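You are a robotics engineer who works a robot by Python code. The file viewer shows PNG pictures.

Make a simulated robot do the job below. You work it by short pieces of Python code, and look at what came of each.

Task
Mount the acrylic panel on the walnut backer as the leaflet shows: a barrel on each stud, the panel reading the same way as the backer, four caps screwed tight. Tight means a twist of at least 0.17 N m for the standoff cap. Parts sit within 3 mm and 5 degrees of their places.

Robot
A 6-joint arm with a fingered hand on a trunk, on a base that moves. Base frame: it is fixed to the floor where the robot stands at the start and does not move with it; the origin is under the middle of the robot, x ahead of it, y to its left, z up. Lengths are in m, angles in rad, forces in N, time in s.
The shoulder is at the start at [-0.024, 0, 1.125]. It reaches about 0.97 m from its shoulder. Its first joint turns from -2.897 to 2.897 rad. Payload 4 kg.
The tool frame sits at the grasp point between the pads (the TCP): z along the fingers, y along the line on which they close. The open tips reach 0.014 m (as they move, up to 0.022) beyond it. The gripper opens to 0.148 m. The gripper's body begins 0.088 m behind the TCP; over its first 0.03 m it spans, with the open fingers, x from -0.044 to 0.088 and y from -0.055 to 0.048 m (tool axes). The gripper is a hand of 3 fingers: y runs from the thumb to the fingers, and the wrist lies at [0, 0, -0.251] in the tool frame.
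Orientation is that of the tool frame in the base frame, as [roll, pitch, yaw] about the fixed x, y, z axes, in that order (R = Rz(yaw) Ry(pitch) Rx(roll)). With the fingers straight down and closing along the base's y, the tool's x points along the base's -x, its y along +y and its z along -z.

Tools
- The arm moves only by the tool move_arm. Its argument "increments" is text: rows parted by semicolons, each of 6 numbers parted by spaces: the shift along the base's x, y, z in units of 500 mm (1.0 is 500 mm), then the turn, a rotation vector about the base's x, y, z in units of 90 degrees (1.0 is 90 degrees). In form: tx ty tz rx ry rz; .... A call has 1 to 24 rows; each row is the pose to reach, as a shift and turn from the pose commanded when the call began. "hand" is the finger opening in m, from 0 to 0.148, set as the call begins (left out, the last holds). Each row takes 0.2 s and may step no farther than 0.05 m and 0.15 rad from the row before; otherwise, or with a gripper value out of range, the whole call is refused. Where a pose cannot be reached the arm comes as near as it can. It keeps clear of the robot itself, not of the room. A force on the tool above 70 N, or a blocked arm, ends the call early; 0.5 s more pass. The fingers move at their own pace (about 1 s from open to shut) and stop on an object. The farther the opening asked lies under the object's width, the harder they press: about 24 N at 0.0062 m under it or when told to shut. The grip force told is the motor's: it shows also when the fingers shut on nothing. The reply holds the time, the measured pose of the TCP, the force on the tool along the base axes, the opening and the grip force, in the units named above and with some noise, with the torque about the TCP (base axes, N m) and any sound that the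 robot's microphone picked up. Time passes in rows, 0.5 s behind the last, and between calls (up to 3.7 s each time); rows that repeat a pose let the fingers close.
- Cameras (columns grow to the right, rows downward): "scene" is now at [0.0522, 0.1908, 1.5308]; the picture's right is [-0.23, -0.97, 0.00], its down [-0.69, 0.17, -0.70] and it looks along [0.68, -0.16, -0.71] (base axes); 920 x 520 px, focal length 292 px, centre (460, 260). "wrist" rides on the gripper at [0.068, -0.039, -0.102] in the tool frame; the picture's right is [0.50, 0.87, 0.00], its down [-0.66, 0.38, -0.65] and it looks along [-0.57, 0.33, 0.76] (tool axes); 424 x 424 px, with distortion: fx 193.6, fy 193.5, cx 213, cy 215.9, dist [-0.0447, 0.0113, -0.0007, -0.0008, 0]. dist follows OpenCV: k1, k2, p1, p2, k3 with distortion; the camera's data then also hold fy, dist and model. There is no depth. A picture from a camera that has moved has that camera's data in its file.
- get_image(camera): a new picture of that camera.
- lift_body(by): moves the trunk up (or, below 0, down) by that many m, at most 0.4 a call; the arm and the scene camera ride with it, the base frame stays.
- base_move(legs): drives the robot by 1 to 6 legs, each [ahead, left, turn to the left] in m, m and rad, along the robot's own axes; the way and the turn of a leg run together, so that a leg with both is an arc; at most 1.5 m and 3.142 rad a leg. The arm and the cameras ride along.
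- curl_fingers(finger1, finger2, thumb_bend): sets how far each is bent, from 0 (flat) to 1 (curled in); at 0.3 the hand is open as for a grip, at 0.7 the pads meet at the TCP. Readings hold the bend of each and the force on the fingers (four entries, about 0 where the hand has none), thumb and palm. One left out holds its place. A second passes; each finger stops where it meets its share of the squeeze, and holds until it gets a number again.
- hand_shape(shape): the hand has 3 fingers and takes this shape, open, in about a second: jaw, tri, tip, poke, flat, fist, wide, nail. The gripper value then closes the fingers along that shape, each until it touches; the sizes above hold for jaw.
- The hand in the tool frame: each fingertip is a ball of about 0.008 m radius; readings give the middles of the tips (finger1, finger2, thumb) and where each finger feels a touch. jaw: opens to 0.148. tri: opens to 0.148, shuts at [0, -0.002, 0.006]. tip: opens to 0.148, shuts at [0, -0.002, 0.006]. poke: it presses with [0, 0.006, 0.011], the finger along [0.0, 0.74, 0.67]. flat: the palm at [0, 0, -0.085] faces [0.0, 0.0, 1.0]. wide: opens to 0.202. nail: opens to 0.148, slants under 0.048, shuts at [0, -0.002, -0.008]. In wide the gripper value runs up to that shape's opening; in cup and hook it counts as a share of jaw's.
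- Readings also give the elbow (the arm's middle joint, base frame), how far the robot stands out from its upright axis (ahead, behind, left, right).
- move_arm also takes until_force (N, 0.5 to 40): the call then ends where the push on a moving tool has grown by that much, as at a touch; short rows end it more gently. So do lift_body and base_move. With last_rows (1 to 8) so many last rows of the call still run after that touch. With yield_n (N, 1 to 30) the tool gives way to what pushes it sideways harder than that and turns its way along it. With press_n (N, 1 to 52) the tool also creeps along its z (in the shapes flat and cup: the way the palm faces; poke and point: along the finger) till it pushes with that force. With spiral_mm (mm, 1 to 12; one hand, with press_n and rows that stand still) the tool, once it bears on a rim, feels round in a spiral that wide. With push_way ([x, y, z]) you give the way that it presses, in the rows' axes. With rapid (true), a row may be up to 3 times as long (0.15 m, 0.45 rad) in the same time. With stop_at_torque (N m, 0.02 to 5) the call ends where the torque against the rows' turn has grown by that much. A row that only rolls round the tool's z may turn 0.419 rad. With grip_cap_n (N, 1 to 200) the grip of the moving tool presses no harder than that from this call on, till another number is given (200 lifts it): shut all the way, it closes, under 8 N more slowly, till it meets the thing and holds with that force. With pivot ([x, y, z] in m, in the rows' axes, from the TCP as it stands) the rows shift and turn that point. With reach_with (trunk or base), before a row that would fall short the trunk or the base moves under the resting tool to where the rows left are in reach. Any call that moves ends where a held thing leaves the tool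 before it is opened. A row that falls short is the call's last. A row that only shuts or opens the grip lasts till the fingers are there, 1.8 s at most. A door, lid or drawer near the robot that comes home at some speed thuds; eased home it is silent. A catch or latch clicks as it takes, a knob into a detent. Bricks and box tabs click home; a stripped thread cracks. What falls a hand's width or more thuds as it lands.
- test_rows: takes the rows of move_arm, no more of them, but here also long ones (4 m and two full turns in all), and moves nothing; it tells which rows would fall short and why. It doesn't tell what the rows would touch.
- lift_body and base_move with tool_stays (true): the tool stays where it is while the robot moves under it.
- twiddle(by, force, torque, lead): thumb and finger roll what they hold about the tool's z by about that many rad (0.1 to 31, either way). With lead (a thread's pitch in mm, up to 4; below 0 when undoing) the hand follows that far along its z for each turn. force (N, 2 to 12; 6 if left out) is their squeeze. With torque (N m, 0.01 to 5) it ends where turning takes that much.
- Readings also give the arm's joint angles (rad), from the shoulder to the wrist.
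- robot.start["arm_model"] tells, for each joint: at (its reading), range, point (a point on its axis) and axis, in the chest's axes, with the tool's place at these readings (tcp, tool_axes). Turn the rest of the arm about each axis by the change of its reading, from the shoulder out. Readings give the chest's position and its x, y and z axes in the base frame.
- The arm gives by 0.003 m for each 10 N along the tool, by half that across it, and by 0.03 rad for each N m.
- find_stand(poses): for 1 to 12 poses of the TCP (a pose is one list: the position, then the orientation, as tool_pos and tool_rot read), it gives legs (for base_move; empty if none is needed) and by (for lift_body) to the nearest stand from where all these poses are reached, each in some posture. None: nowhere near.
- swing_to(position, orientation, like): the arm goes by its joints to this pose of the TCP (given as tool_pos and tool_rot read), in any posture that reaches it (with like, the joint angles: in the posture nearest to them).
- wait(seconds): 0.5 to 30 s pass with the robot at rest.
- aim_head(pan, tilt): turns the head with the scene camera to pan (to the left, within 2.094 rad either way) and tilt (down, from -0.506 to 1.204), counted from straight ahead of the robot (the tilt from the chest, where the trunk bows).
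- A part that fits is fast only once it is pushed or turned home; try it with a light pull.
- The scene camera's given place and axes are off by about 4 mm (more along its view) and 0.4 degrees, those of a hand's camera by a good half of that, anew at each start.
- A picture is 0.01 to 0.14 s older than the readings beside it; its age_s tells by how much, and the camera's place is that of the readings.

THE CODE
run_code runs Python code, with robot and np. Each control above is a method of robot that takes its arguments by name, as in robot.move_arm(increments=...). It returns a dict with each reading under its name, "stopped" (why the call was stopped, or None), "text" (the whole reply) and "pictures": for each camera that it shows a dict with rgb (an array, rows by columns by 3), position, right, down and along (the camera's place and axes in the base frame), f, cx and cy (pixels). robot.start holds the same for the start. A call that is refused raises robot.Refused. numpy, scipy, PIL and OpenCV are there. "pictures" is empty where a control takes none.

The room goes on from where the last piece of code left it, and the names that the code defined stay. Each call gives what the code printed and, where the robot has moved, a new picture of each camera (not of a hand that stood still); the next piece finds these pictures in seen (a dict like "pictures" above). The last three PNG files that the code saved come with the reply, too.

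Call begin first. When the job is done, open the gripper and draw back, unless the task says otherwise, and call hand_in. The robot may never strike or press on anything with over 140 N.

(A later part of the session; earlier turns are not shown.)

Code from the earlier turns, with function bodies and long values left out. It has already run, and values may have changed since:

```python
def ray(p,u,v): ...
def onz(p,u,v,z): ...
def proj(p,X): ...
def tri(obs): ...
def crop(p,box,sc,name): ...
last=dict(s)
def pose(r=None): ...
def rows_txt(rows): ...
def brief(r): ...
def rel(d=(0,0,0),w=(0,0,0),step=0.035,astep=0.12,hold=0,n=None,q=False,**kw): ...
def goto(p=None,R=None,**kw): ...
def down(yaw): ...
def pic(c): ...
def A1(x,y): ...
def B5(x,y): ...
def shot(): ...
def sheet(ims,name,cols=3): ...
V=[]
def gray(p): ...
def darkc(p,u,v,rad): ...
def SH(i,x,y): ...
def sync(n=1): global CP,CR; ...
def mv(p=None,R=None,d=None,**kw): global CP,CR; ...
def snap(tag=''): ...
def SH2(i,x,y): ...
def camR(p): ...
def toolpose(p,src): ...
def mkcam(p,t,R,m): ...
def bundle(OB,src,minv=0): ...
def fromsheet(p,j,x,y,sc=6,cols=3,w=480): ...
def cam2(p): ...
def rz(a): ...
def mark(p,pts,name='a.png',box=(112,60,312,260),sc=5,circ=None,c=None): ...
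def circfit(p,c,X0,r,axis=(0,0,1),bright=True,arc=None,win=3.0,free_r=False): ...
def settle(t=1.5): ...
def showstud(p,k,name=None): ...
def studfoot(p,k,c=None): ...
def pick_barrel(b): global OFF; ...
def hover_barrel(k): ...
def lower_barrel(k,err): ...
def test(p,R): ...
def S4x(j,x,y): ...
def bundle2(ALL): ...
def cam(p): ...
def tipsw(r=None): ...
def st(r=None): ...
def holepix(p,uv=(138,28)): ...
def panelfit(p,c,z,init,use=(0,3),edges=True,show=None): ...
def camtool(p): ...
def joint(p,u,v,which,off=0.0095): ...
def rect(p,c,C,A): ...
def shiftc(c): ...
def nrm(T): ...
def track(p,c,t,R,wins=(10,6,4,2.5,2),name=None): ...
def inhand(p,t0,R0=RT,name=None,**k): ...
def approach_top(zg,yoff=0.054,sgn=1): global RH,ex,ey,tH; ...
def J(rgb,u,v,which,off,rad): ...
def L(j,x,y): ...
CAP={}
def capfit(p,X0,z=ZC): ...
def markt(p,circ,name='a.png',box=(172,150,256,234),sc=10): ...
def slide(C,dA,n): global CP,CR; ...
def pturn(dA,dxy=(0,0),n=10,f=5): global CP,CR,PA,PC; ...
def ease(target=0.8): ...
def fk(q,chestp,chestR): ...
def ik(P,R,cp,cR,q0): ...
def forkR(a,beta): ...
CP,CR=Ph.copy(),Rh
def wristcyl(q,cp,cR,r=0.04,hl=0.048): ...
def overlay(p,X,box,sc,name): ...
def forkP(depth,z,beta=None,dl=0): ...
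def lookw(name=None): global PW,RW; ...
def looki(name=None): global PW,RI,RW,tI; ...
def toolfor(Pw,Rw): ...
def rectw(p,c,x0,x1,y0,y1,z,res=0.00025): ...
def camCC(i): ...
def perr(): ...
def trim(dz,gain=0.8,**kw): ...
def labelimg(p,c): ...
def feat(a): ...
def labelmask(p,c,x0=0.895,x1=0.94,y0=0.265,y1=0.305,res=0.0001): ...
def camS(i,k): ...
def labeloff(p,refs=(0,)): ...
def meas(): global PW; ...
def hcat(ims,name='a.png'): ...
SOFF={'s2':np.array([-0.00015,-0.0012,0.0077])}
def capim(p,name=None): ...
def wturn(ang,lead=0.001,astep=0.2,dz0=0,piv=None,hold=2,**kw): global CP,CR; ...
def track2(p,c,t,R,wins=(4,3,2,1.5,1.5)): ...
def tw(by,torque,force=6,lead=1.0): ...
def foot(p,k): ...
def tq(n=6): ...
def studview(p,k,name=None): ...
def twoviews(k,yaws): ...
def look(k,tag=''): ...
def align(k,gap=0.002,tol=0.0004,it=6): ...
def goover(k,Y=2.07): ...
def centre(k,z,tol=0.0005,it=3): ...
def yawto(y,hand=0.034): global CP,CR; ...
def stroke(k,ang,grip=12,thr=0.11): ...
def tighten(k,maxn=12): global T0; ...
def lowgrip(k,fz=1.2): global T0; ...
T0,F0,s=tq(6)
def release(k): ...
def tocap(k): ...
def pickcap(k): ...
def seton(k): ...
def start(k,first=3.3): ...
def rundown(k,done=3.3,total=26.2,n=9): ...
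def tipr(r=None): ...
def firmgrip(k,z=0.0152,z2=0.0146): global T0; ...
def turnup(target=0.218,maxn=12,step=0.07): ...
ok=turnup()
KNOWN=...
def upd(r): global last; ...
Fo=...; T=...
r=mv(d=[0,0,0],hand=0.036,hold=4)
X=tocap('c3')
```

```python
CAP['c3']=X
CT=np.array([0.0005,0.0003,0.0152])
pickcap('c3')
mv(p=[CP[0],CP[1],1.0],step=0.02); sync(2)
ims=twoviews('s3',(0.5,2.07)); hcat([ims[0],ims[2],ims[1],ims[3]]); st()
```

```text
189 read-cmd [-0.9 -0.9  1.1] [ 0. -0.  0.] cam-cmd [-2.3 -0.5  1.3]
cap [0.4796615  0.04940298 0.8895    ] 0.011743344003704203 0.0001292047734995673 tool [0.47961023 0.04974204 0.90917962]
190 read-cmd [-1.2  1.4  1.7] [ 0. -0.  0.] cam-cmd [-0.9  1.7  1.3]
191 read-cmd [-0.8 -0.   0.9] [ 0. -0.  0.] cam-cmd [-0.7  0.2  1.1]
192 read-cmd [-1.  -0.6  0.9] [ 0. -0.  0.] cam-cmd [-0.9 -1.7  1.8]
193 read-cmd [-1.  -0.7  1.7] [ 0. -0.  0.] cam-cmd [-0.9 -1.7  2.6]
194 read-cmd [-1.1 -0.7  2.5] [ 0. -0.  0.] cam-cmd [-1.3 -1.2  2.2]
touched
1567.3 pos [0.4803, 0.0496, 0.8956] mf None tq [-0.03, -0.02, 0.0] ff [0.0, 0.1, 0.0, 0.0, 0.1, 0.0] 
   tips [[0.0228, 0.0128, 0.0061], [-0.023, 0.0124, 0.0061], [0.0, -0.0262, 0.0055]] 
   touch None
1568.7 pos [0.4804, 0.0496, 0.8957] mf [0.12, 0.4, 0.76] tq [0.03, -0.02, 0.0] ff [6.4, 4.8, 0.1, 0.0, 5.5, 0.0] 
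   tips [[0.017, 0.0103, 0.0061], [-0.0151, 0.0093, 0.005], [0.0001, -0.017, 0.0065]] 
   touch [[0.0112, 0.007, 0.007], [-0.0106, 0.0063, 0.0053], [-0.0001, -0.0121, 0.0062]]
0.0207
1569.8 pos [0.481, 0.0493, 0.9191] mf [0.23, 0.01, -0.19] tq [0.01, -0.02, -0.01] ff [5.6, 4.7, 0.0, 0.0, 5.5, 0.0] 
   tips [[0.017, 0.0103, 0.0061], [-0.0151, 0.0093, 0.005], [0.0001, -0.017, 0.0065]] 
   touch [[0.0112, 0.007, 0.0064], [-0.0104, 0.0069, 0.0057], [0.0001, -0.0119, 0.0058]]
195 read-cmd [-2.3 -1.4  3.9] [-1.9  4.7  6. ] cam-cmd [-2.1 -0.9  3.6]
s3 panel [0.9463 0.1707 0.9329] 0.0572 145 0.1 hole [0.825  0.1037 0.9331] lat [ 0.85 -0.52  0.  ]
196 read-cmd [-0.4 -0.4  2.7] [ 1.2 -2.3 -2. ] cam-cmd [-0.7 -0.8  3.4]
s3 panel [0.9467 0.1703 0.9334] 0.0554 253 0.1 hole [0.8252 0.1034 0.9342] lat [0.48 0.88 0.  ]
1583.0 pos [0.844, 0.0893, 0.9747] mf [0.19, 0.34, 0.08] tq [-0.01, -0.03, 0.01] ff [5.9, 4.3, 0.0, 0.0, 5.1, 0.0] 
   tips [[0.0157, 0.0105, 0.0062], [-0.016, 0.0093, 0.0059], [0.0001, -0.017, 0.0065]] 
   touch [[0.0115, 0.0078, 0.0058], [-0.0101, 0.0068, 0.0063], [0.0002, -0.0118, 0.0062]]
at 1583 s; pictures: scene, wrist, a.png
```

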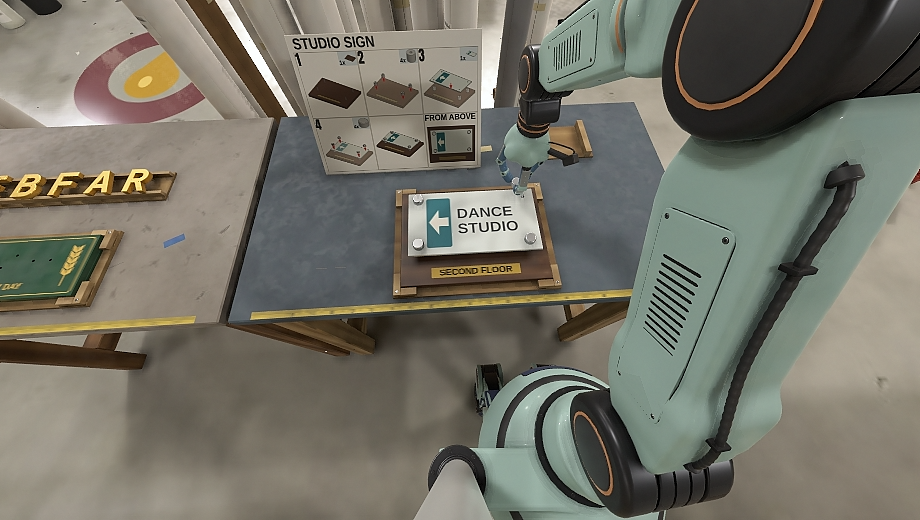

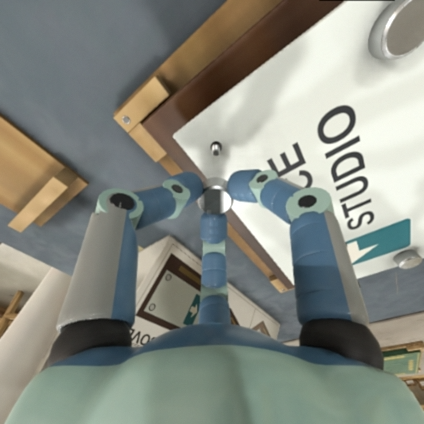

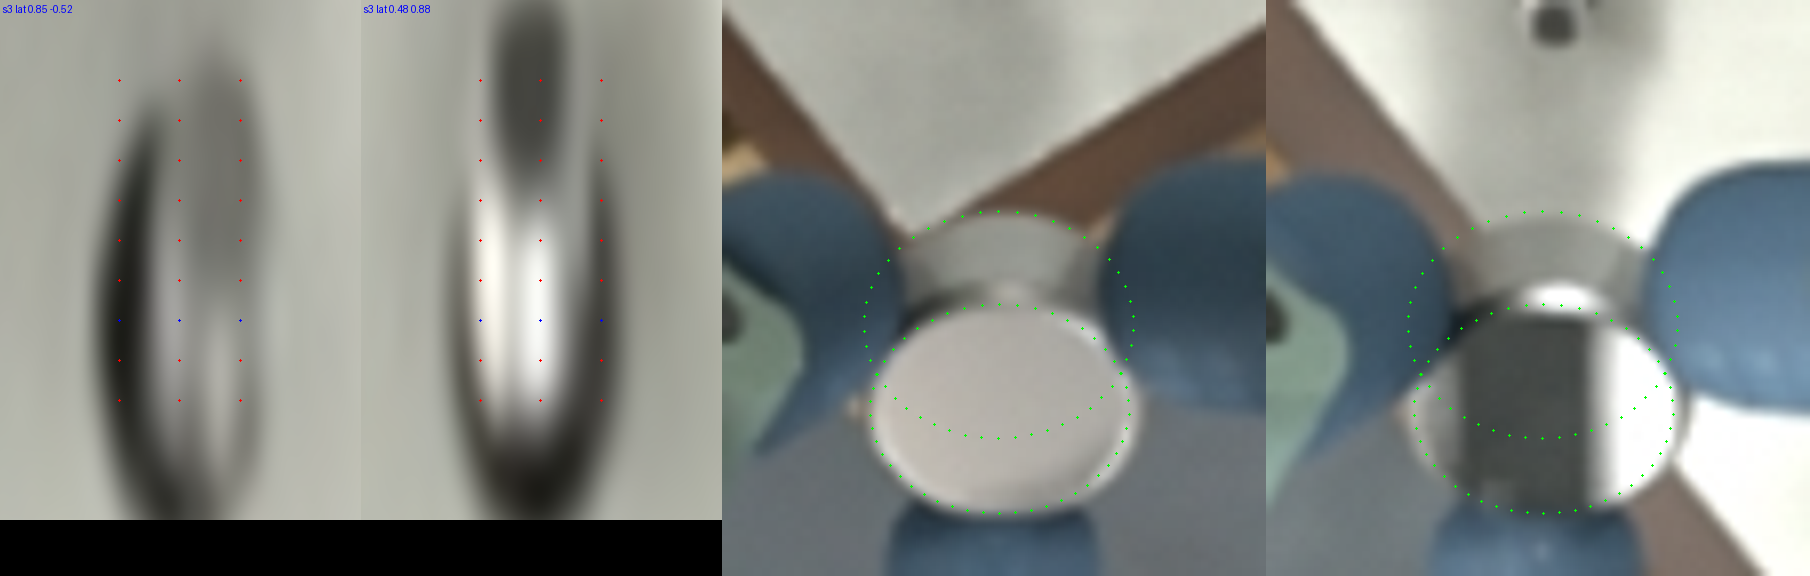

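```python
SOFF['s3']=np.array([0.00115,-0.00135,0.0075])
CT=np.array([0.0004,0.0008,0.0151])
err=seton('s3')
```

```text
197 read-cmd [ 1.   0.5 -0.2] [ 3.1 -3.5  8. ] cam-cmd [ 0.4  0.5 -1. ]
  stud-cap mm [-0.05  0.27 -2.56] panel [0.9472 0.1709 0.9338] [ 9.0000e-04 -1.2000e-03 -3.0848e+00] 154 0.1
1591.0 pos [0.8243, 0.1007, 0.9539] mf [0.03, 0.19, -0.53] tq [-0.01, -0.01, -0.02] ff [5.9, 4.6, 0.1, 0.0, 5.5, 0.1] 
   tips [[0.0169, 0.0102, 0.0065], [-0.0157, 0.0088, 0.0043], [0.0001, -0.017, 0.0065]] 
   touch [[0.012, 0.0072, 0.0062], [-0.01, 0.0072, 0.0068], [0.0016, -0.0114, 0.0066]]
198 read-cmd [-0.9  0.3 -0.4] [ 3.1 -3.5  8. ] cam-cmd [ 0.2 -1.8  0.3]
  stud-cap mm [0.   1.27 2.19] panel [0.9461 0.1705 0.9336] [ 1.1000e-03 -1.0000e-03 -3.0854e+00] 135 0.1
199 read-cmd [ 0.5 -1.1 -0.7] [ 4.8 -2.6  8. ] cam-cmd [ 1.5 -1.6 -1.4]
  stud-cap mm [-0.61  1.07  4.01] panel [0.9468 0.17   0.9338] [-7.0000e-04 -2.0000e-03 -3.0842e+00] 134 0.1
[-1.77, 0.89, -1.77]
1593.0 pos [0.8257, 0.0993, 0.953] mf [-1.77, 0.89, -1.77] tq [0.0, 0.01, -0.02] ff [7.8, 6.1, 0.1, 0.0, 7.3, 0.1] 
   tips [[0.0169, 0.0102, 0.0065], [-0.0149, 0.0104, 0.0047], [0.0001, -0.017, 0.0065]] 
   touch [[0.0119, 0.007, 0.0064], [-0.0094, 0.0072, 0.0053], [0.0002, -0.0115, 0.0065]]
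at 1593 s; pictures: scene, wrist, a.png
```

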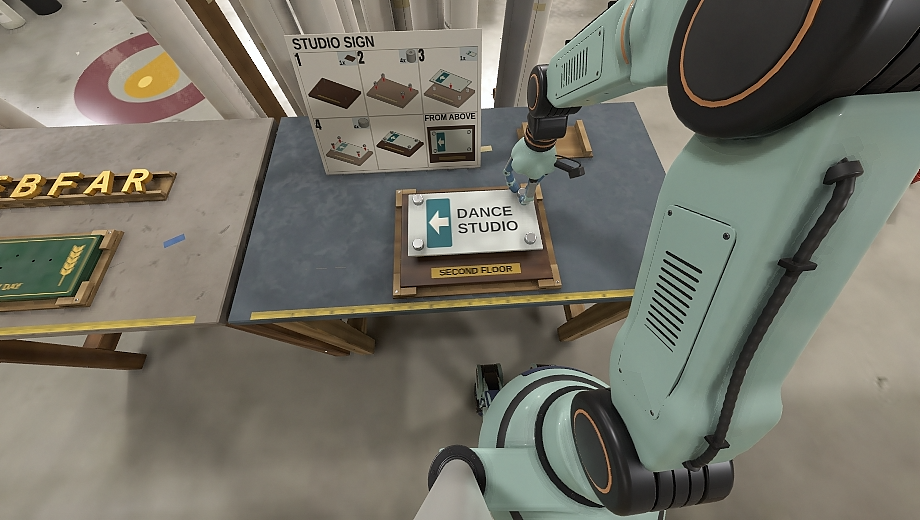

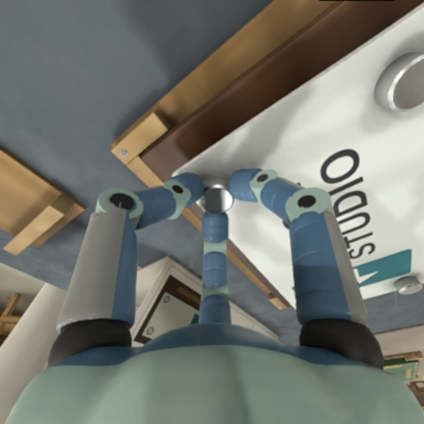

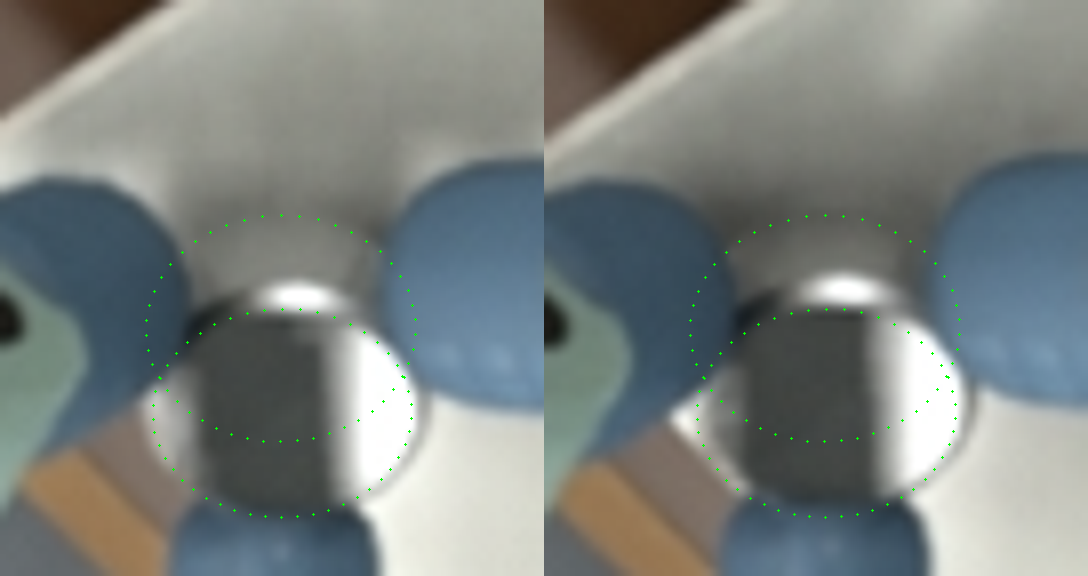

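```python
mv(d=[-0.0004,0.0006,0],hold=1)
start('s3',first=3.0)
print(rundown('s3',done=3.0))
F=foot(snap(),'s3'); CT=F.copy(); capim(V[-1],'a.png')
```

```text
1599.0 [0.8264, 0.1027, 0.9519] [3.14, -0.001, -0.922] F [0.0, -1.3, -1.0] [1.19, -0.67, -0.45] tq [-0.02, 0.0, 0.01] ff [6.3, 4.6, 0.0, 0.0, 5.0, 0.1] ["joints allow a turn about the tool's z of: [1.92, -4.014]"]
200 read-cmd [ 0.8  0.4 -1.5] [-3.8 -1.2  8. ] cam-cmd [-0.9 -0.6 -1.1]
  panel [0.9459 0.1707 0.9329] [ 1.8000e-03 -5.9000e-03 -3.0843e+00] 551 0.1 stud foot in tool [-0.06 -0.39 18.36]
201 read-cmd [ 1.8  0.  -1.2] [-3.8 -1.2  8. ] cam-cmd [ 0.9 -0.6 -0.3]
  panel [0.9473 0.1703 0.9335] [ 2.0000e-03 -5.2000e-03 -3.0841e+00] 555 0.1 stud foot in tool [-0.1  -0.37 19.41]
 grip 0.0202 [10.3, 9.5, 0.0, 0.0, 11.3, 0.0] [-0.4, -0.78, 0.27]
1617.5 [0.8269, 0.1032, 0.954] [-3.14, -0.003, -0.898] F [3.5, -0.4, 1.5] [2.74, -0.29, 0.87] tq [0.03, 0.02, 0.01] ff [9.7, 7.6, 0.0, 0.1, 10.6, 0.0] ["joints allow a turn about the tool's z of: [1.92, -4.014]"]
 turned 6.5 tq [ 0.004 -0.001  0.029] [3.2  0.08 1.68] 0.0194
202 read-cmd [ 0.9 -1.7 -1.7] [ 2.1 -3.6  3. ] cam-cmd [ 1.  -0.9 -0.3]
  panel [0.9469 0.1697 0.9336] [ 1.000e-03 -3.300e-03 -3.084e+00] 543 0.1 stud foot in tool [ 0.02 -0.06 19.52]
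203 read-cmd [ 0.8 -0.5 -0.9] [ 2.1 -3.6  3. ] cam-cmd [ 1.2 -0.6 -1.8]
  panel [0.9468 0.1705 0.9335] [ 7.000e-04 -3.300e-03 -3.083e+00] 537 0.1 stud foot in tool [-1.000e-02 -6.000e-02  1.851e+01]
 grip 0.0196 [9.9, 10.0, 0.0, 0.0, 10.2, 0.0] [-0.21, -0.03, 0.12]
1636.7 [0.8264, 0.1019, 0.9528] [-3.137, 0.001, -0.897] F [3.3, -0.3, 0.9] [3.43, -0.12, 0.3] tq [-0.01, -0.07, 0.06] ff [10.1, 7.7, 0.0, 0.1, 11.8, 0.0] ["joints allow a turn about the tool's z of: [1.92, -4.014]"]
 turned 10.0 tq [-0.001 -0.031  0.054] [ 3.1  -0.06  0.06] 0.0199
204 read-cmd [-0.7 -0.1 -1.5] [-1.  -2.9  7. ] cam-cmd [-0.2 -1.3 -1.2]
  panel [0.9465 0.1708 0.9337] [ 1.3000e-03 -4.3000e-03 -3.0843e+00] 550 0.1 stud foot in tool [-0.51  0.83 18.55]
205 read-cmd [-0.5 -1.  -0.9] [-1.  -2.9  7. ] cam-cmd [-0.8 -0.2 -0.2]
  panel [0.9461 0.1703 0.9341] [ 8.000e-04 -3.900e-03 -3.084e+00] 554 0.1 stud foot in tool [-0.21 -0.48 18.62]
 grip 0.0205 [9.5, 8.8, 0.0, 0.0, 10.0, 0.0] [-0.1, -0.43, 0.43]
1657.0 [0.8268, 0.1021, 0.954] [-3.139, 0.003, -0.897] F [0.7, -1.2, 8.2] [0.36, -0.59, 7.72] tq [0.01, 0.01, 0.04] ff [5.1, 5.3, 0.1, 0.0, 5.1, 0.0] ["joints allow a turn about the tool's z of: [1.92, -4.014]"]
 turned 13.5 tq [0.009 0.034 0.039] [ 0.64 -0.18  7.65] 0.0206
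206 read-cmd [-0.5 -0.1 -0.7] [-3.4 -4.9  4. ] cam-cmd [-0.4  0.6 -0.4]
  panel [0.9462 0.1705 0.9342] [ 2.6000e-03 -4.2000e-03 -3.0837e+00] 547 0.1 stud foot in tool [-0.25 -0.31 18.17]
207 read-cmd [-0.5  0.2 -0.1] [-3.4 -4.9  4. ] cam-cmd [-0.5  0.9  0.2]
  panel [0.9462 0.1705 0.9342] [ 2.7000e-03 -4.2000e-03 -3.0838e+00] 548 0.1 stud foot in tool [-0.21 -0.31 18.16]
 grip 0.0195 [8.0, 5.7, 0.1, 0.0, 7.4, 0.0] [-0.37, -0.11, 0.18]
1677.9 [0.8262, 0.1019, 0.9509] [-3.14, -0.002, -0.891] F [1.1, -0.1, 0.0] [1.37, 0.34, 0.13] tq [-0.01, 0.01, 0.01] ff [8.0, 6.0, 0.1, 0.1, 8.3, 0.0] ["joints allow a turn about the tool's z of: [1.92, -4.014]"]
 turned 17.0 tq [-0.021 -0.006  0.004] [0.61 0.32 0.22] 0.0195
208 read-cmd [ 0.6 -0.7 -0.2] [-1.4  0.8  3. ] cam-cmd [ 0.1 -0.2 -0.5]
  panel [0.9464 0.1705 0.9342] [ 5.0000e-04 -3.4000e-03 -3.0841e+00] 536 0.1 stud foot in tool [ 0.66  0.5  17.6 ]
209 read-cmd [-0.4 -0.5  0.4] [-1.4  0.8  3. ] cam-cmd [ 0.4 -0.5 -0.4]
  panel [0.9458 0.1707 0.9345] [ 5.0000e-04 -3.2000e-03 -3.0826e+00] 532 0.1 stud foot in tool [ 0.34  0.05 17.01]
 grip 0.0206 [10.7, 10.0, 0.0, 0.1, 10.3, 0.1] [0.01, 0.11, 0.26]
1697.2 [0.8254, 0.1033, 0.9496] [-3.136, 0.003, -0.897] F [2.4, -0.2, 1.7] [2.33, -0.52, 0.0] tq [0.0, 0.0, 0.04] ff [9.8, 9.4, 0.1, 0.1, 10.7, 0.0] ["joints allow a turn about the tool's z of: [1.92, -4.014]"]
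 turned 20.5 tq [ 0.014 -0.026  0.004] [ 2.52 -0.37  0.07] 0.0205
210 read-cmd [-0.2  0.8 -2. ] [-2.7 -5.4  2. ] cam-cmd [ 0.3 -0.3 -0.3]
  panel [0.9464 0.1707 0.934 ] [ 7.0000e-04 -4.0000e-03 -3.0848e+00] 547 0.1 stud foot in tool [ 0.04 -0.3  16.79]
 grip 0.0213 [9.3, 9.9, 0.0, 0.0, 9.9, 0.0] [0.19, 0.08, -0.01]
1714.6 [0.8253, 0.1029, 0.9537] [3.141, 0.002, -0.898] F [1.2, 1.0, 4.2] [0.55, -0.09, 4.37] tq [0.01, 0.07, 0.01] ff [4.0, 4.8, 0.0, 0.1, 4.4, 0.0] ["joints allow a turn about the tool's z of: [1.92, -4.014]"]
 turned 24.0 tq [0.004 0.029 0.024] [1.22 0.18 4.32] 0.0213
211 read-cmd [ 1.7  0.3 -1.6] [ 1.2 -3.  10. ] cam-cmd [ 0.1 -1.  -0.9]
  panel [0.9459 0.1706 0.9336] [ 2.1000e-03 -4.7000e-03 -3.0827e+00] 547 0.1 stud foot in tool [ 0.99 -1.1  17.16]
212 read-cmd [ 0.7  0.1 -1.8] [ 1.2 -3.  10. ] cam-cmd [ 1.5 -0.6 -2.1]
  panel [0.9466 0.1712 0.9332] [ 1.800e-03 -4.400e-03 -3.084e+00] 543 0.1 stud foot in tool [ 0.17  0.64 15.65]
 grip 0.021 [7.2, 8.2, 0.0, 0.0, 9.5, 0.0] [-0.65, -0.26, 0.19]
stopped in row 18: the torque grew by the amount asked; the commanded pose is now the measured one
1735.8 [0.8261, 0.1034, 0.9501] [-3.137, -0.004, -0.118] F [1.5, 0.0, 0.4] None tq [-0.01, 0.02, 0.09] ff [9.9, 10.6, 0.0, 0.0, 10.0, 0.1] ["joints allow a turn about the tool's z of: [2.793, -3.142]"]
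 turned 26.72 tq [0.009 0.004 0.129] [ 1.63 -0.26  1.15] 0.02
stopped at 26.7
213 read-cmd [-0.3  0.  -0.3] [ 1.  -0.1  0. ] cam-cmd [ 0.3 -2.3  0.2]
  panel [0.9458 0.1705 0.934 ] [-2.7000e-03  4.0000e-03 -3.0832e+00] 241 0.23 stud foot in tool [-0.35  0.27 16.73]
at 1739 s; pictures: scene, wrist, a.png
```

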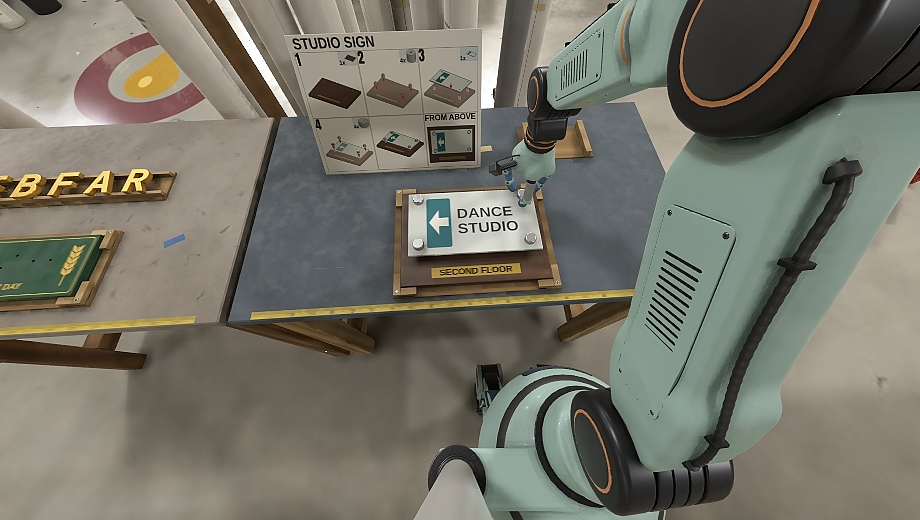

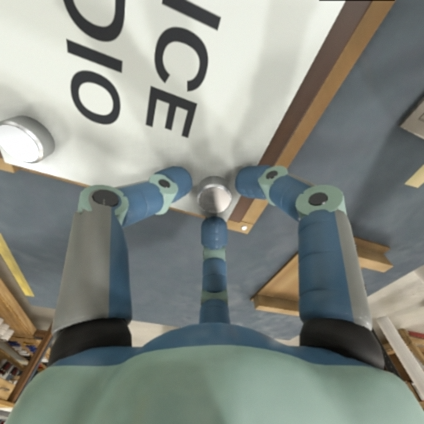

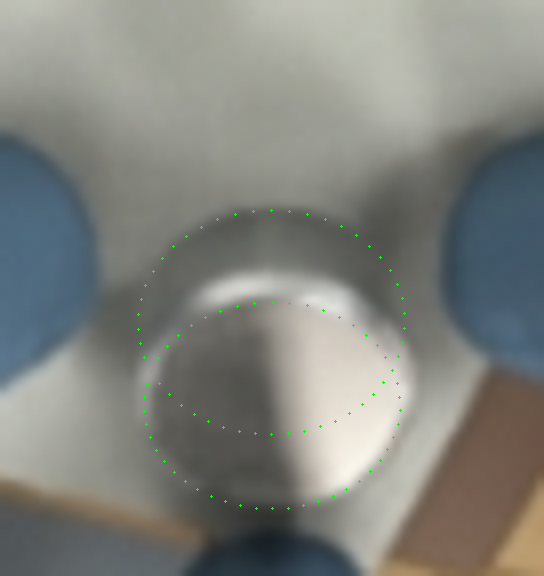

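```python
mv(d=[0,0,0.0008]); yawto(2.6); settle(0.5)
firmgrip('s3')
ok=turnup()
r=mv(d=[0,0,0],hand=0.036,hold=4); st(r)
```

```text
214 read-cmd [-0.2 -2.7  0.6] [ 1.5 -4.4 -6. ] cam-cmd [ 0.  -0.8 -0.3]
  panel [0.9468 0.1696 0.934 ] [-2.0000e-04 -2.9000e-03 -3.0832e+00] 538 0.1 stud foot in tool [-0.61 -0.42 16.86]
215 read-cmd [ 0.5  0.1 -0.6] [ 1.5 -4.4 -6. ] cam-cmd [ 0.6  0.6 -0. ]
  panel [0.9467 0.1709 0.9331] [ 7.0000e-04 -3.3000e-03 -3.0839e+00] 532 0.1 stud foot in tool [ 0.21 -0.89 15.96]
216 read-cmd [-0.3 -0.7  0.4] [ 1.5 -4.4 -6. ] cam-cmd [ 0.2 -0.2  1.5]
  panel [0.9467 0.1706 0.9337] [-2.000e-04 -3.700e-03 -3.084e+00] 526 0.1 stud foot in tool [-0.21  0.53 16.06]
217 read-cmd [ 0.5 -1.2  0.7] [ 1.5 -4.4 -6. ] cam-cmd [-0.3  0.3  0.4]
  panel [0.9473 0.1709 0.9338] [-1.0000e-04 -2.9000e-03 -3.0839e+00] 523 0.1 stud foot in tool [-0.18  0.54 15.08]
1751.3 pos [0.8267, 0.1015, 0.9493] mf [0.28, 0.0, -0.01] tq [-0.04, 0.04, -0.02] ff [0.1, 0.1, 0.0, 0.1, 0.0, 0.0] 
   tips [[0.0204, 0.0124, 0.0063], [-0.0219, 0.0132, 0.0061], [-0.0002, -0.0252, 0.0058]] 
   touch None
base [0.002 0.002 0.009] [-0.11 -0.15  0.  ]
1759.2 pos [0.8262, 0.1031, 0.9483] mf [0.26, -2.5, -0.16] tq [0.0, 0.04, 0.03] ff [21.2, 20.3, 0.1, 0.1, 21.9, 0.1] 
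   tips [[0.0145, 0.0086, 0.0054], [-0.0147, 0.009, 0.0056], [-0.0004, -0.016, 0.0046]] 
   touch [[0.0105, 0.0056, 0.0044], [-0.0114, 0.0073, 0.0057], [0.0001, -0.0105, 0.0044]]
0.0209 24.4 0.016697768685239003
218 read-cmd [ 0.   0.3 -0.3] [ 1.5 -4.4 -6. ] cam-cmd [-0.2 -0.1 -0.1]
  panel [0.9467 0.1717 0.9337] [ 7.000e-04 -3.500e-03 -3.084e+00] 462 0.1 stud foot in tool [ 0.31  0.59 14.3 ]
   [0.8262, 0.103, 0.9483] [0.12, -1.9, -0.2] 0.0209 0.016697768685239003
1759.7 pos [0.8262, 0.103, 0.9483] mf [0.12, -1.9, -0.2] tq [0.0, -0.02, -0.03] ff [21.7, 20.5, 0.0, 0.0, 21.4, 0.0] 
   tips [[0.0145, 0.0086, 0.0054], [-0.0147, 0.009, 0.0056], [-0.0004, -0.016, 0.0046]] 
   touch [[0.0109, 0.0055, 0.0053], [-0.0106, 0.0061, 0.0054], [-0.0002, -0.0112, 0.0056]]
1760.1 [0.8261, 0.103, 0.9481] [3.14, 0.005, 2.527] F [-0.8, -3.1, 0.1] None tq [0.02, 0.0, -0.06] ff [21.1, 21.2, 0.0, 0.0, 21.3, 0.0] ["joints allow a turn about the tool's z of: [5.411, -0.524]"]
0    tq [-0.03  -0.01  -0.031] [-0.64 -2.58  0.07] 0.0174 [0.0052, 0.0052, 0.0046]
1762.6 [0.8259, 0.1032, 0.9484] [3.139, 0.004, 2.463] F [-0.4, -2.3, -2.4] None tq [-0.05, -0.06, 0.09] ff [20.7, 21.4, 0.0, 0.0, 20.2, 0.0] ["joints allow a turn about the tool's z of: [5.236, -0.698]"]
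1    tq [-0.012 -0.015  0.086] [-0.09 -2.34 -2.79] 0.0174 [0.0047, 0.005, 0.0044]
1765.2 [0.8257, 0.1032, 0.9483] [3.14, 0.003, 2.391] F [-1.1, 0.1, -2.4] None tq [-0.02, -0.01, 0.14] ff [22.1, 22.5, 0.0, 0.0, 19.5, 0.0] ["joints allow a turn about the tool's z of: [5.236, -0.698]"]
2    tq [0.    0.    0.136] [-0.32  0.99 -3.  ] 0.0166 [0.0053, 0.0048, 0.0051]
1767.8 [0.8259, 0.1015, 0.9492] [3.14, 0.0, 2.321] F [-0.5, 1.8, -3.7] None tq [0.01, -0.04, 0.16] ff [22.0, 23.7, 0.0, 0.1, 19.0, 0.0] ["joints allow a turn about the tool's z of: [5.061, -0.698]"]
3    tq [-0.012  0.018  0.149] [-0.31  1.26 -3.27] 0.017 [0.0049, 0.0054, 0.0049]
1770.6 [0.8264, 0.1011, 0.9492] [3.14, 0.001, 2.251] F [-2.6, 2.5, -3.2] None tq [0.02, 0.03, 0.17] ff [23.3, 22.0, 0.0, 0.1, 19.8, 0.0] ["joints allow a turn about the tool's z of: [5.061, -0.873]"]
4    tq [-0.012  0.02   0.186] [-2.4   2.24 -2.58] 0.017 [0.0047, 0.0054, 0.0055]
1773.2 [0.8264, 0.1012, 0.9492] [3.14, -0.003, 2.18] F [-2.7, 1.9, -3.9] None tq [-0.02, 0.01, 0.14] ff [22.8, 21.9, 0.0, 0.0, 20.0, 0.0] ["joints allow a turn about the tool's z of: [5.061, -0.873]"]
5    tq [0.002 0.032 0.176] [-2.95  1.47 -2.49] 0.017 [0.005, 0.0052, 0.0043]
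1775.8 [0.8264, 0.1015, 0.9492] [-3.14, 0.0, 2.113] F [-3.5, -1.8, -2.3] None tq [0.0, 0.01, 0.21] ff [22.0, 22.6, 0.0, 0.0, 20.9, 0.1] ["joints allow a turn about the tool's z of: [4.887, -1.047]"]
6    tq [-0.015 -0.012  0.199] [-2.99 -1.23 -2.66] 0.0168 [0.0043, 0.0045, 0.0051]
1778.4 [0.8264, 0.1015, 0.9489] [-3.14, 0.002, 2.041] F [-1.7, 1.0, 0.7] None tq [-0.02, 0.0, 0.21] ff [22.8, 22.4, 0.0, 0.0, 20.7, 0.1] ["joints allow a turn about the tool's z of: [4.887, -1.047]"]
7    tq [ 0.02  -0.008  0.206] [-2.55  1.22 -0.05] 0.0171 [0.0051, 0.0048, 0.005]
1780.9 [0.8263, 0.1018, 0.9491] [-3.136, 0.0, 1.978] F [-0.5, -1.2, -2.3] None tq [-0.03, -0.02, 0.24] ff [21.8, 24.4, 0.0, 0.0, 20.2, 0.0] ["joints allow a turn about the tool's z of: [4.712, -1.047]"]
8    tq [-0.002 -0.002  0.216] [-2.42  0.18 -0.33] 0.0165 [0.0052, 0.0052, 0.006]
1783.5 [0.8247, 0.1033, 0.9484] [-3.138, -0.002, 1.905] F [-2.5, 1.0, -0.2] None tq [-0.02, 0.03, 0.26] ff [22.6, 23.3, 0.1, 0.0, 21.3, 0.0] ["joints allow a turn about the tool's z of: [4.712, -1.222]"]
9    tq [-0.02   0.018  0.261] [-3.21  0.66  0.04] 0.0165 [0.0051, 0.0048, 0.005]
FINAL [-0.014  0.008  0.215] [-2.85  0.63 -0.01]
1790.6 pos [0.8249, 0.1032, 0.9483] mf [-2.67, 0.67, 0.4] tq [-0.01, 0.03, 0.22] ff [22.6, 23.4, 0.0, 0.0, 21.5, 0.0] 
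   tips [[0.0151, 0.0079, 0.0046], [-0.0144, 0.0096, 0.0051], [-0.0004, -0.016, 0.0046]] 
   touch [[0.01, 0.0069, 0.0051], [-0.0109, 0.0075, 0.005], [0.0003, -0.0117, 0.005]]
1793.0 pos [0.8265, 0.1009, 0.948] mf [-0.48, 0.09, -0.68] tq [-0.02, 0.0, 0.02] ff [0.0, 0.0, 0.0, 0.0, 0.0, 0.0] 
   tips [[0.0224, 0.0133, 0.0071], [-0.0235, 0.0133, 0.0049], [-0.0002, -0.026, 0.0063]] 
   touch None
at 1793 s; pictures: scene, wrist
```

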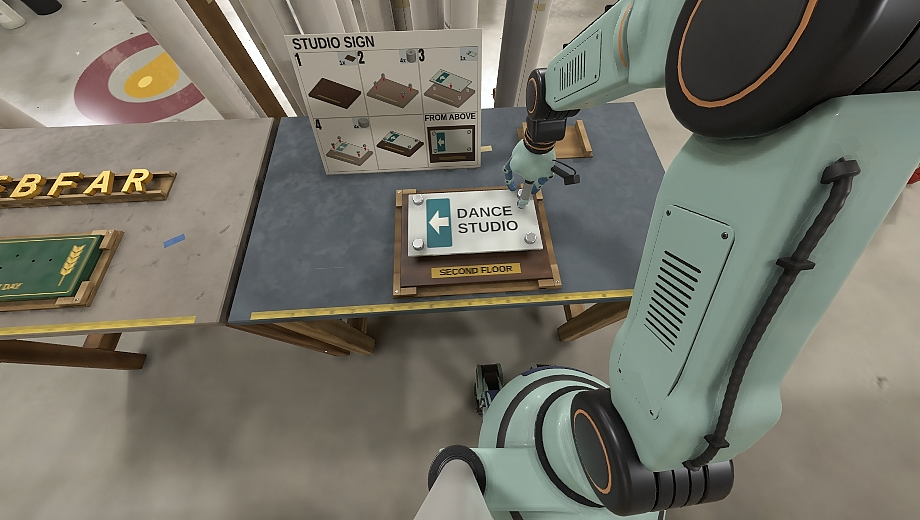

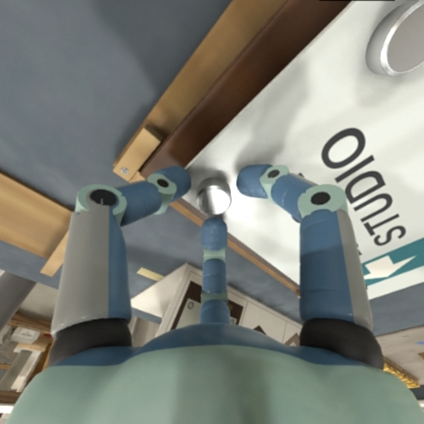

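```python
release('s3')
SOFF['s2']=np.array([0.0010,-0.0012,0.0075])
mv(p=[0.819,0.2215,1.0],R=down(2.07),hand=0.034); mv(p=[0.819,0.2215,0.966],step=0.012); settle(1.5)
ims=[]
for yw in (0.6,2.07):
    mv(R=down(yw)); settle(0.7); F=foot(snap(),'s2'); CT=F.copy(); p=V[-1]
    ims.append(mark(p,[],name=None,box=(183,145,245,210),sc=12,circ=[(F,0.0123),(F-[0,0,0.0128],0.011)],c=camtool(p)))
hcat(ims)
```

```text
219 read-cmd [-1.1 -1.5 -1.3] [ 1.4  2.2 -3. ] cam-cmd [-0.9 -1.4  0.7]
  panel [0.9474 0.1702 0.9332] [ 8.8000e-03  1.4000e-03 -3.0833e+00] 197 0.1 stud foot in tool [-0.29  2.32 44.62]
220 read-cmd [-0.8 -2.3 -0.7] [-6.6  1.5 -4. ] cam-cmd [ 0.8 -0.7 -0.7]
  panel [0.9463 0.1703 0.9333] [-2.0000e-04  3.0000e-04 -3.0818e+00] 166 0.1 stud foot in tool [ 1.38 -1.71 32.2 ]
221 read-cmd [-0.2 -1.8  1.3] [-3.   1.3 -1. ] cam-cmd [-0.  -0.6  1. ]
  panel [0.9464 0.1709 0.9336] [-1.0000e-04 -3.5000e-03 -3.0823e+00] 511 0.1 stud foot in tool [ 1.73  1.08 33.1 ]
at 1810 s; pictures: scene, wrist, b.png, a.png
```

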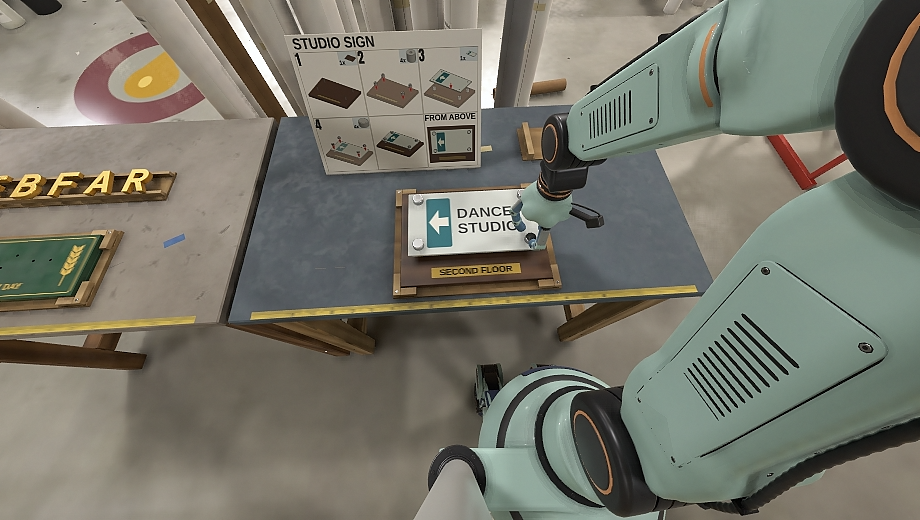

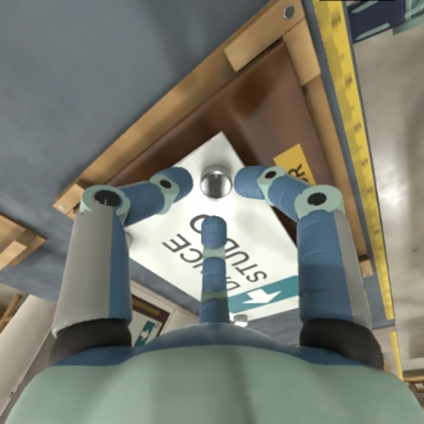

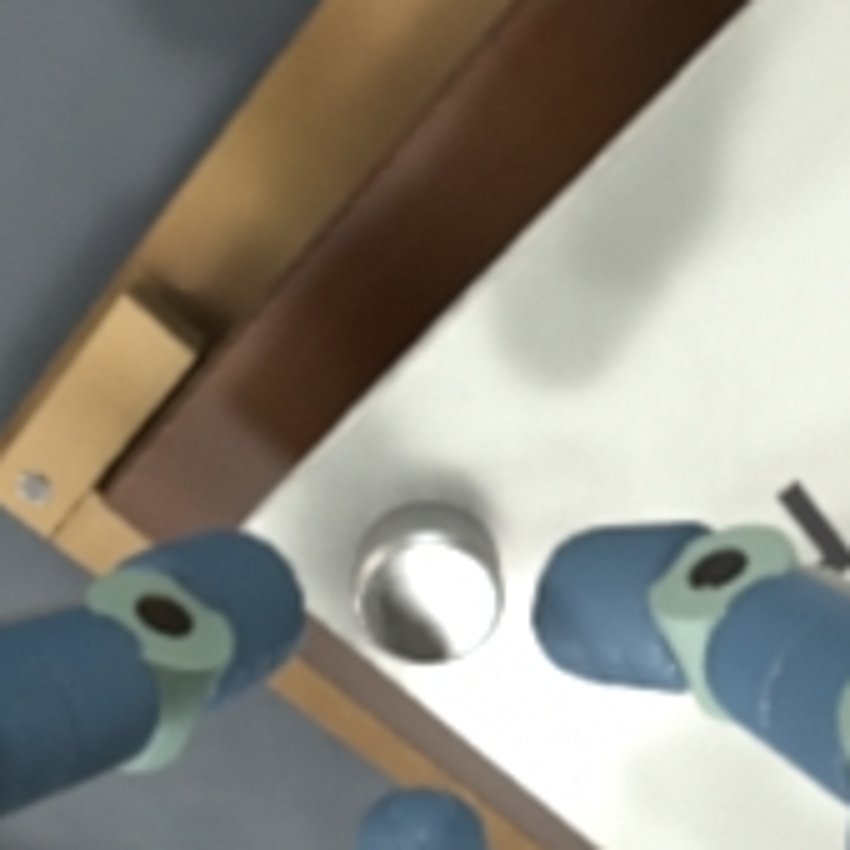

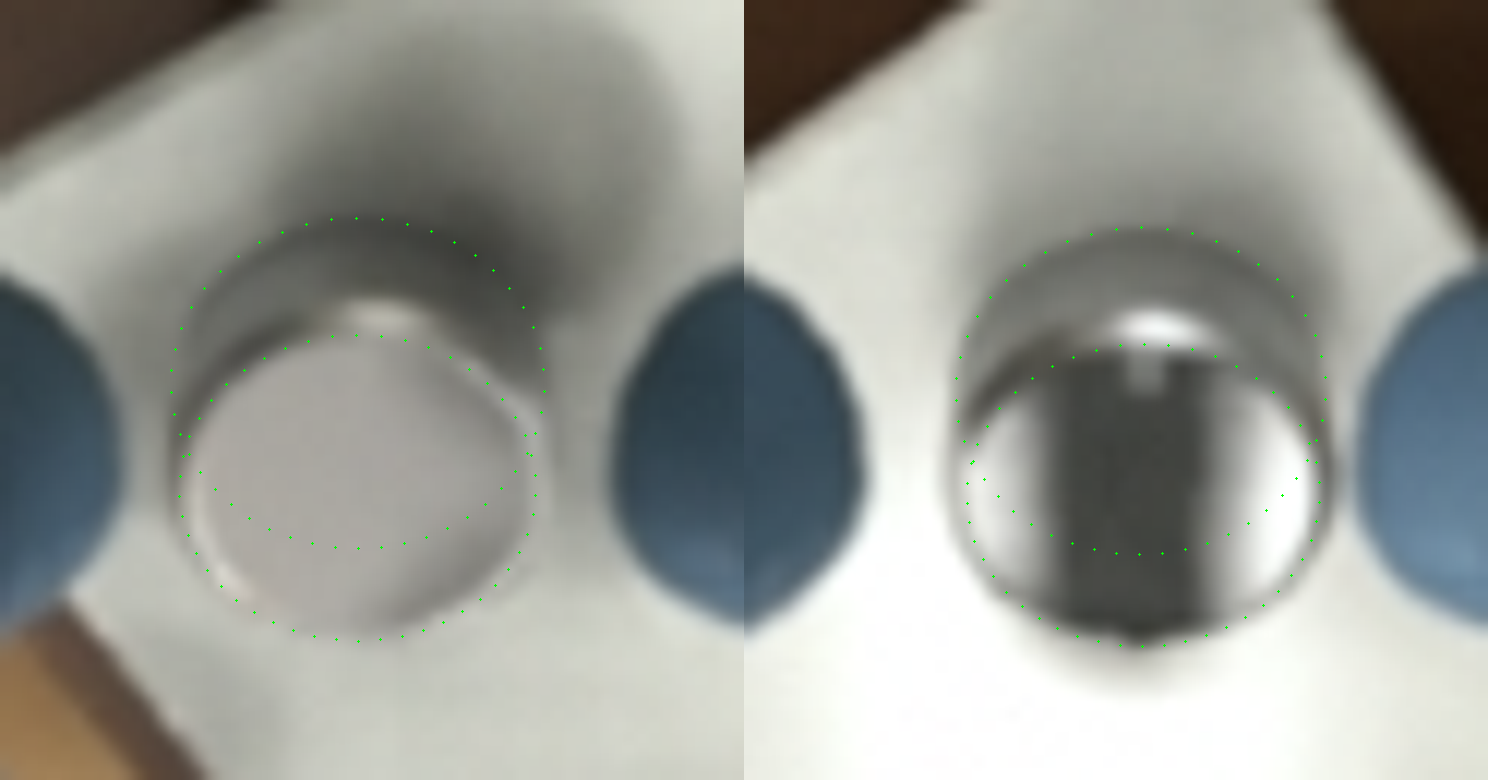

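```python
mv(d=CR.apply(F-[0,0,0.0185]),step=0.004,hold=1); settle(0.7)
firmgrip('s2')
ok=turnup(target=0.215,step=0.06)
r=mv(d=[0,0,0],hand=0.036,hold=4); st(r)
```

```text
222 read-cmd [ 0.4 -2.5 -0.9] [-3.   1.3 -1. ] cam-cmd [ 0.  -1.7 -0.4]
  panel [0.9468 0.1702 0.9325] [ 2.0000e-04 -3.0000e-03 -3.0826e+00] 476 0.1 stud foot in tool [ 0.13  0.19 17.8 ]
223 read-cmd [ 0.4 -2.2  0.1] [-3.   1.3 -1. ] cam-cmd [-0.2 -1.5  0. ]
  panel [0.9468 0.1708 0.933 ] [ 0.0000e+00 -2.8000e-03 -3.0817e+00] 469 0.1 stud foot in tool [ 0.13  0.2  16.24]
224 read-cmd [ 1.4 -2.8  1.1] [-3.   1.3 -1. ] cam-cmd [ 0.9 -2.6  0.7]
  panel [0.947  0.1699 0.9335] [ 1.1000e-03 -2.0000e-03 -3.0827e+00] 474 0.1 stud foot in tool [ 0.73 -0.66 16.18]
225 read-cmd [ 0.3 -2.9 -0.1] [-3.8 -1.4 -1. ] cam-cmd [ 1.7 -2.2 -0.2]
  panel [0.9472 0.1705 0.933 ] [-2.0000e-04 -2.1000e-03 -3.0821e+00] 461 0.1 stud foot in tool [ 0.35  0.15 14.78]
226 read-cmd [-0.1 -2.5 -0.3] [-3.   1.3 -1. ] cam-cmd [ 0.7 -1.1  0.1]
  panel [0.9471 0.1704 0.933 ] [-7.0000e-04 -4.0000e-03 -3.0833e+00] 463 0.1 stud foot in tool [-0.89  0.5  14.83]
227 read-cmd [ 0.6 -2.9 -1.3] [-3.   1.3 -1. ] cam-cmd [ 1.6 -1.6 -0.3]
  panel [0.9478 0.1705 0.9327] [ 4.0000e-04 -1.7000e-03 -3.0826e+00] 461 0.1 stud foot in tool [ 0.35  0.12 15.05]
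1820.6 pos [0.8198, 0.221, 0.9474] mf [-0.29, 0.05, -0.24] tq [0.01, 0.04, -0.03] ff [0.0, 0.0, 0.0, 0.1, 0.0, 0.0] 
   tips [[0.021, 0.0118, 0.0054], [-0.0213, 0.0121, 0.006], [0.0001, -0.0247, 0.0059]] 
   touch None
base [-0.004 -0.006  0.009] [-0.05 -0.02  0.18]
1827.3 pos [0.82, 0.2211, 0.9482] mf [-0.36, -2.15, 0.19] tq [-0.01, -0.01, 0.03] ff [21.6, 21.3, 0.0, 0.1, 22.1, 0.0] 
   tips [[0.0136, 0.0073, 0.0045], [-0.0112, 0.0071, 0.0057], [-0.0004, -0.0142, 0.0052]] 
   touch [[0.0117, 0.0051, 0.0046], [-0.0105, 0.0071, 0.006], [0.0002, -0.0113, 0.0047]]
0.0154 23.4 0.014306511316529866
Traceback (most recent call last):
  File "code144", line 3, in <module>
    firmgrip('s2')
    ~~~~~~~~^^^^^^
  File "code135", line 16, in firmgrip
    assert tipr()>0.0158
           ^^^^^^^^^^^^^
AssertionError
at 1827 s; pictures: scene, wrist
```

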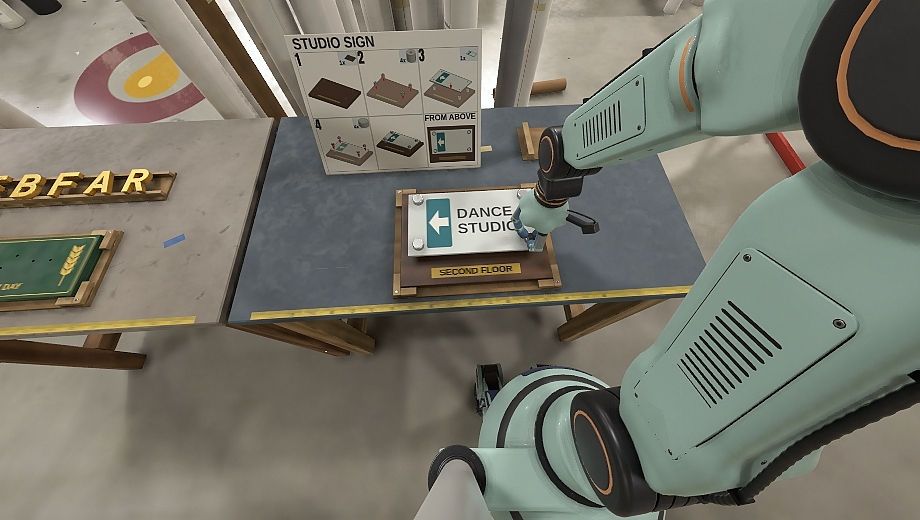

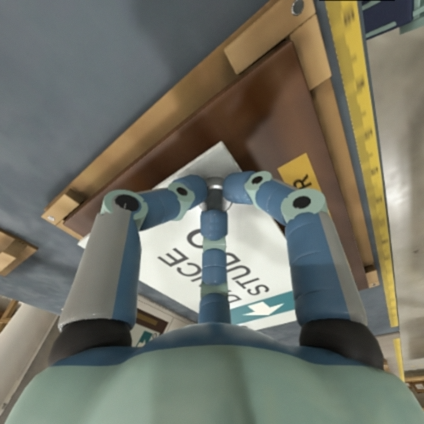

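```python
r=mv(d=[0,0,0],hand=0.036,hold=4); st(r)
r=mv(d=[0,0,0.004],hand=0.034,hold=2); settle(1)
firmgrip('s2',z=0.0158,z2=0.0148)
```

```text
1829.1 pos [0.8206, 0.2221, 0.9484] mf [0.15, -0.49, -0.09] tq [0.0, 0.01, 0.01] ff [0.0, 0.0, 0.0, 0.0, 0.1, 0.0] 
   tips [[0.0226, 0.0132, 0.0059], [-0.0213, 0.0134, 0.0058], [0.0005, -0.0263, 0.0056]] 
   touch None
228 read-cmd [-0.7 -3.   0.5] [-2.5  0.4 -2. ] cam-cmd [-0.4 -2.3  0.3]
  panel [0.9467 0.1702 0.9332] [-1.0000e-03 -2.8000e-03 -3.0826e+00] 478 0.1 stud foot in tool [1.000e-02 6.300e-01 1.942e+01]
229 read-cmd [ 0.4 -3.8 -0.5] [-2.5  0.4 -2. ] cam-cmd [-0.4 -2.6 -0.3]
  panel [0.9477 0.1697 0.9325] [ 3.0000e-04 -1.7000e-03 -3.0824e+00] 471 0.1 stud foot in tool [-0.1   0.66 17.12]
230 read-cmd [-1.3 -2.6  2.4] [-2.5  0.4 -2. ] cam-cmd [-0.7 -1.2  1.1]
  panel [0.947  0.1702 0.9336] [ 9.0000e-04 -2.6000e-03 -3.0822e+00] 473 0.1 stud foot in tool [-0.92  0.16 17.09]
231 read-cmd [ 0.1 -2.2  0.3] [-2.5  0.4 -2. ] cam-cmd [ 0.1 -2.1  1.3]
  panel [0.9475 0.1701 0.9337] [ 7.0000e-04 -1.8000e-03 -3.0827e+00] 467 0.1 stud foot in tool [ 0.21 -0.5  15.33]
232 read-cmd [ 0.4 -2.2  0. ] [-2.5  0.4 -2. ] cam-cmd [ 0.5 -2.   1. ]
  panel [0.9475 0.1701 0.9337] [ 1.0000e-03 -1.7000e-03 -3.0826e+00] 467 0.1 stud foot in tool [ 0.18 -0.5  15.37]
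233 read-cmd [ 0.8 -2.1 -0.3] [-2.5  0.4 -2. ] cam-cmd [ 0.9 -2.   0.7]
  panel [0.9475 0.1701 0.9337] [ 8.0000e-04 -1.8000e-03 -3.0827e+00] 467 0.1 stud foot in tool [ 0.17 -0.48 15.35]
234 read-cmd [ 1.1 -2.  -0.6] [-2.5  0.4 -2. ] cam-cmd [ 1.2 -1.9  0.4]
  panel [0.9475 0.1701 0.9337] [ 9.0000e-04 -1.8000e-03 -3.0827e+00] 467 0.1 stud foot in tool [ 0.17 -0.49 15.35]
1842.1 pos [0.8191, 0.2213, 0.9494] mf [0.03, 0.09, -0.18] tq [0.0, -0.04, 0.01] ff [0.1, 0.0, 0.2, 0.0, 0.0, 0.0] 
   tips [[0.02, 0.0113, 0.0061], [-0.0205, 0.0123, 0.0059], [0.0003, -0.0251, 0.0057]] 
   touch None
base [0.008 0.008 0.006] [ 0.05 -0.06  0.14]
1849.0 pos [0.8188, 0.2215, 0.949] mf [-0.7, 0.62, 0.04] tq [0.02, 0.02, -0.02] ff [15.3, 15.6, 0.1, 0.1, 16.2, 0.1] 
   tips [[0.0156, 0.0092, 0.0047], [-0.0156, 0.0086, 0.0055], [0.0002, -0.0174, 0.0063]] 
   touch [[0.01, 0.0053, 0.0058], [-0.0107, 0.0068, 0.0057], [-0.001, -0.0123, 0.006]]
0.0192 16.2 0.017775916723310994
235 read-cmd [-0.2 -2.2 -0.6] [-2.5  0.4 -2. ] cam-cmd [ 0.4 -1.4  0.8]
  panel [0.9472 0.1702 0.9334] [ 1.0000e-04 -2.5000e-03 -3.0831e+00] 457 0.1 stud foot in tool [-0.5   0.57 15.96]
   [0.8188, 0.2214, 0.949] [-1.35, 0.96, -0.28] 0.0192 0.017775916723310994
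236 read-cmd [-0.2 -2.2 -0.3] [-2.5  0.4 -2. ] cam-cmd [ 0.4 -1.4  1.1]
  panel [0.9472 0.1702 0.9334] [ 1.0000e-04 -2.5000e-03 -3.0831e+00] 458 0.1 stud foot in tool [-0.49  0.58 15.95]
   [0.8188, 0.2214, 0.949] [-0.99, 0.85, 0.37] 0.0192 0.017275596456178523
237 read-cmd [-0.2 -2.2 -0. ] [-2.5  0.4 -2. ] cam-cmd [ 0.4 -1.4  1.4]
  panel [0.9472 0.1702 0.9334] [ 1.0000e-04 -2.6000e-03 -3.0831e+00] 456 0.1 stud foot in tool [-0.5   0.59 15.95]
   [0.8188, 0.2214, 0.949] [-1.04, 0.86, -0.1] 0.0192 0.017275596456178523
238 read-cmd [-0.2 -2.2  0.3] [-2.5  0.4 -2. ] cam-cmd [ 0.4 -1.4  1.7]
  panel [0.9472 0.1701 0.9334] [ 1.0000e-04 -2.4000e-03 -3.0831e+00] 457 0.1 stud foot in tool [-0.51  0.59 15.98]
   [0.8188, 0.2214, 0.949] [-1.53, 0.18, -0.05] 0.0192 0.017275596456178523
239 read-cmd [ 0.8 -1.4  0.2] [-2.5  0.4 -2. ] cam-cmd [ 0.7 -1.2  1.5]
  panel [0.9477 0.1705 0.9335] [-2.0000e-04 -2.0000e-03 -3.0824e+00] 457 0.1 stud foot in tool [-0.57  0.32 15.46]
   [0.8198, 0.2222, 0.9486] [-2.96, 1.22, 1.3] 0.0195 0.017202545637884443
1854.2 pos [0.8199, 0.2221, 0.9484] mf None tq [0.02, 0.04, -0.04] ff [23.0, 22.4, 0.0, 0.0, 25.0, 0.0] 
   tips [[0.0148, 0.0075, 0.0047], [-0.0153, 0.0094, 0.0057], [0.0002, -0.0174, 0.0063]] 
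   touch [[0.0103, 0.0051, 0.0058], [-0.0108, 0.0056, 0.0049], [-0.0013, -0.0116, 0.0058]]
at 1854 s; pictures: scene, wrist
```

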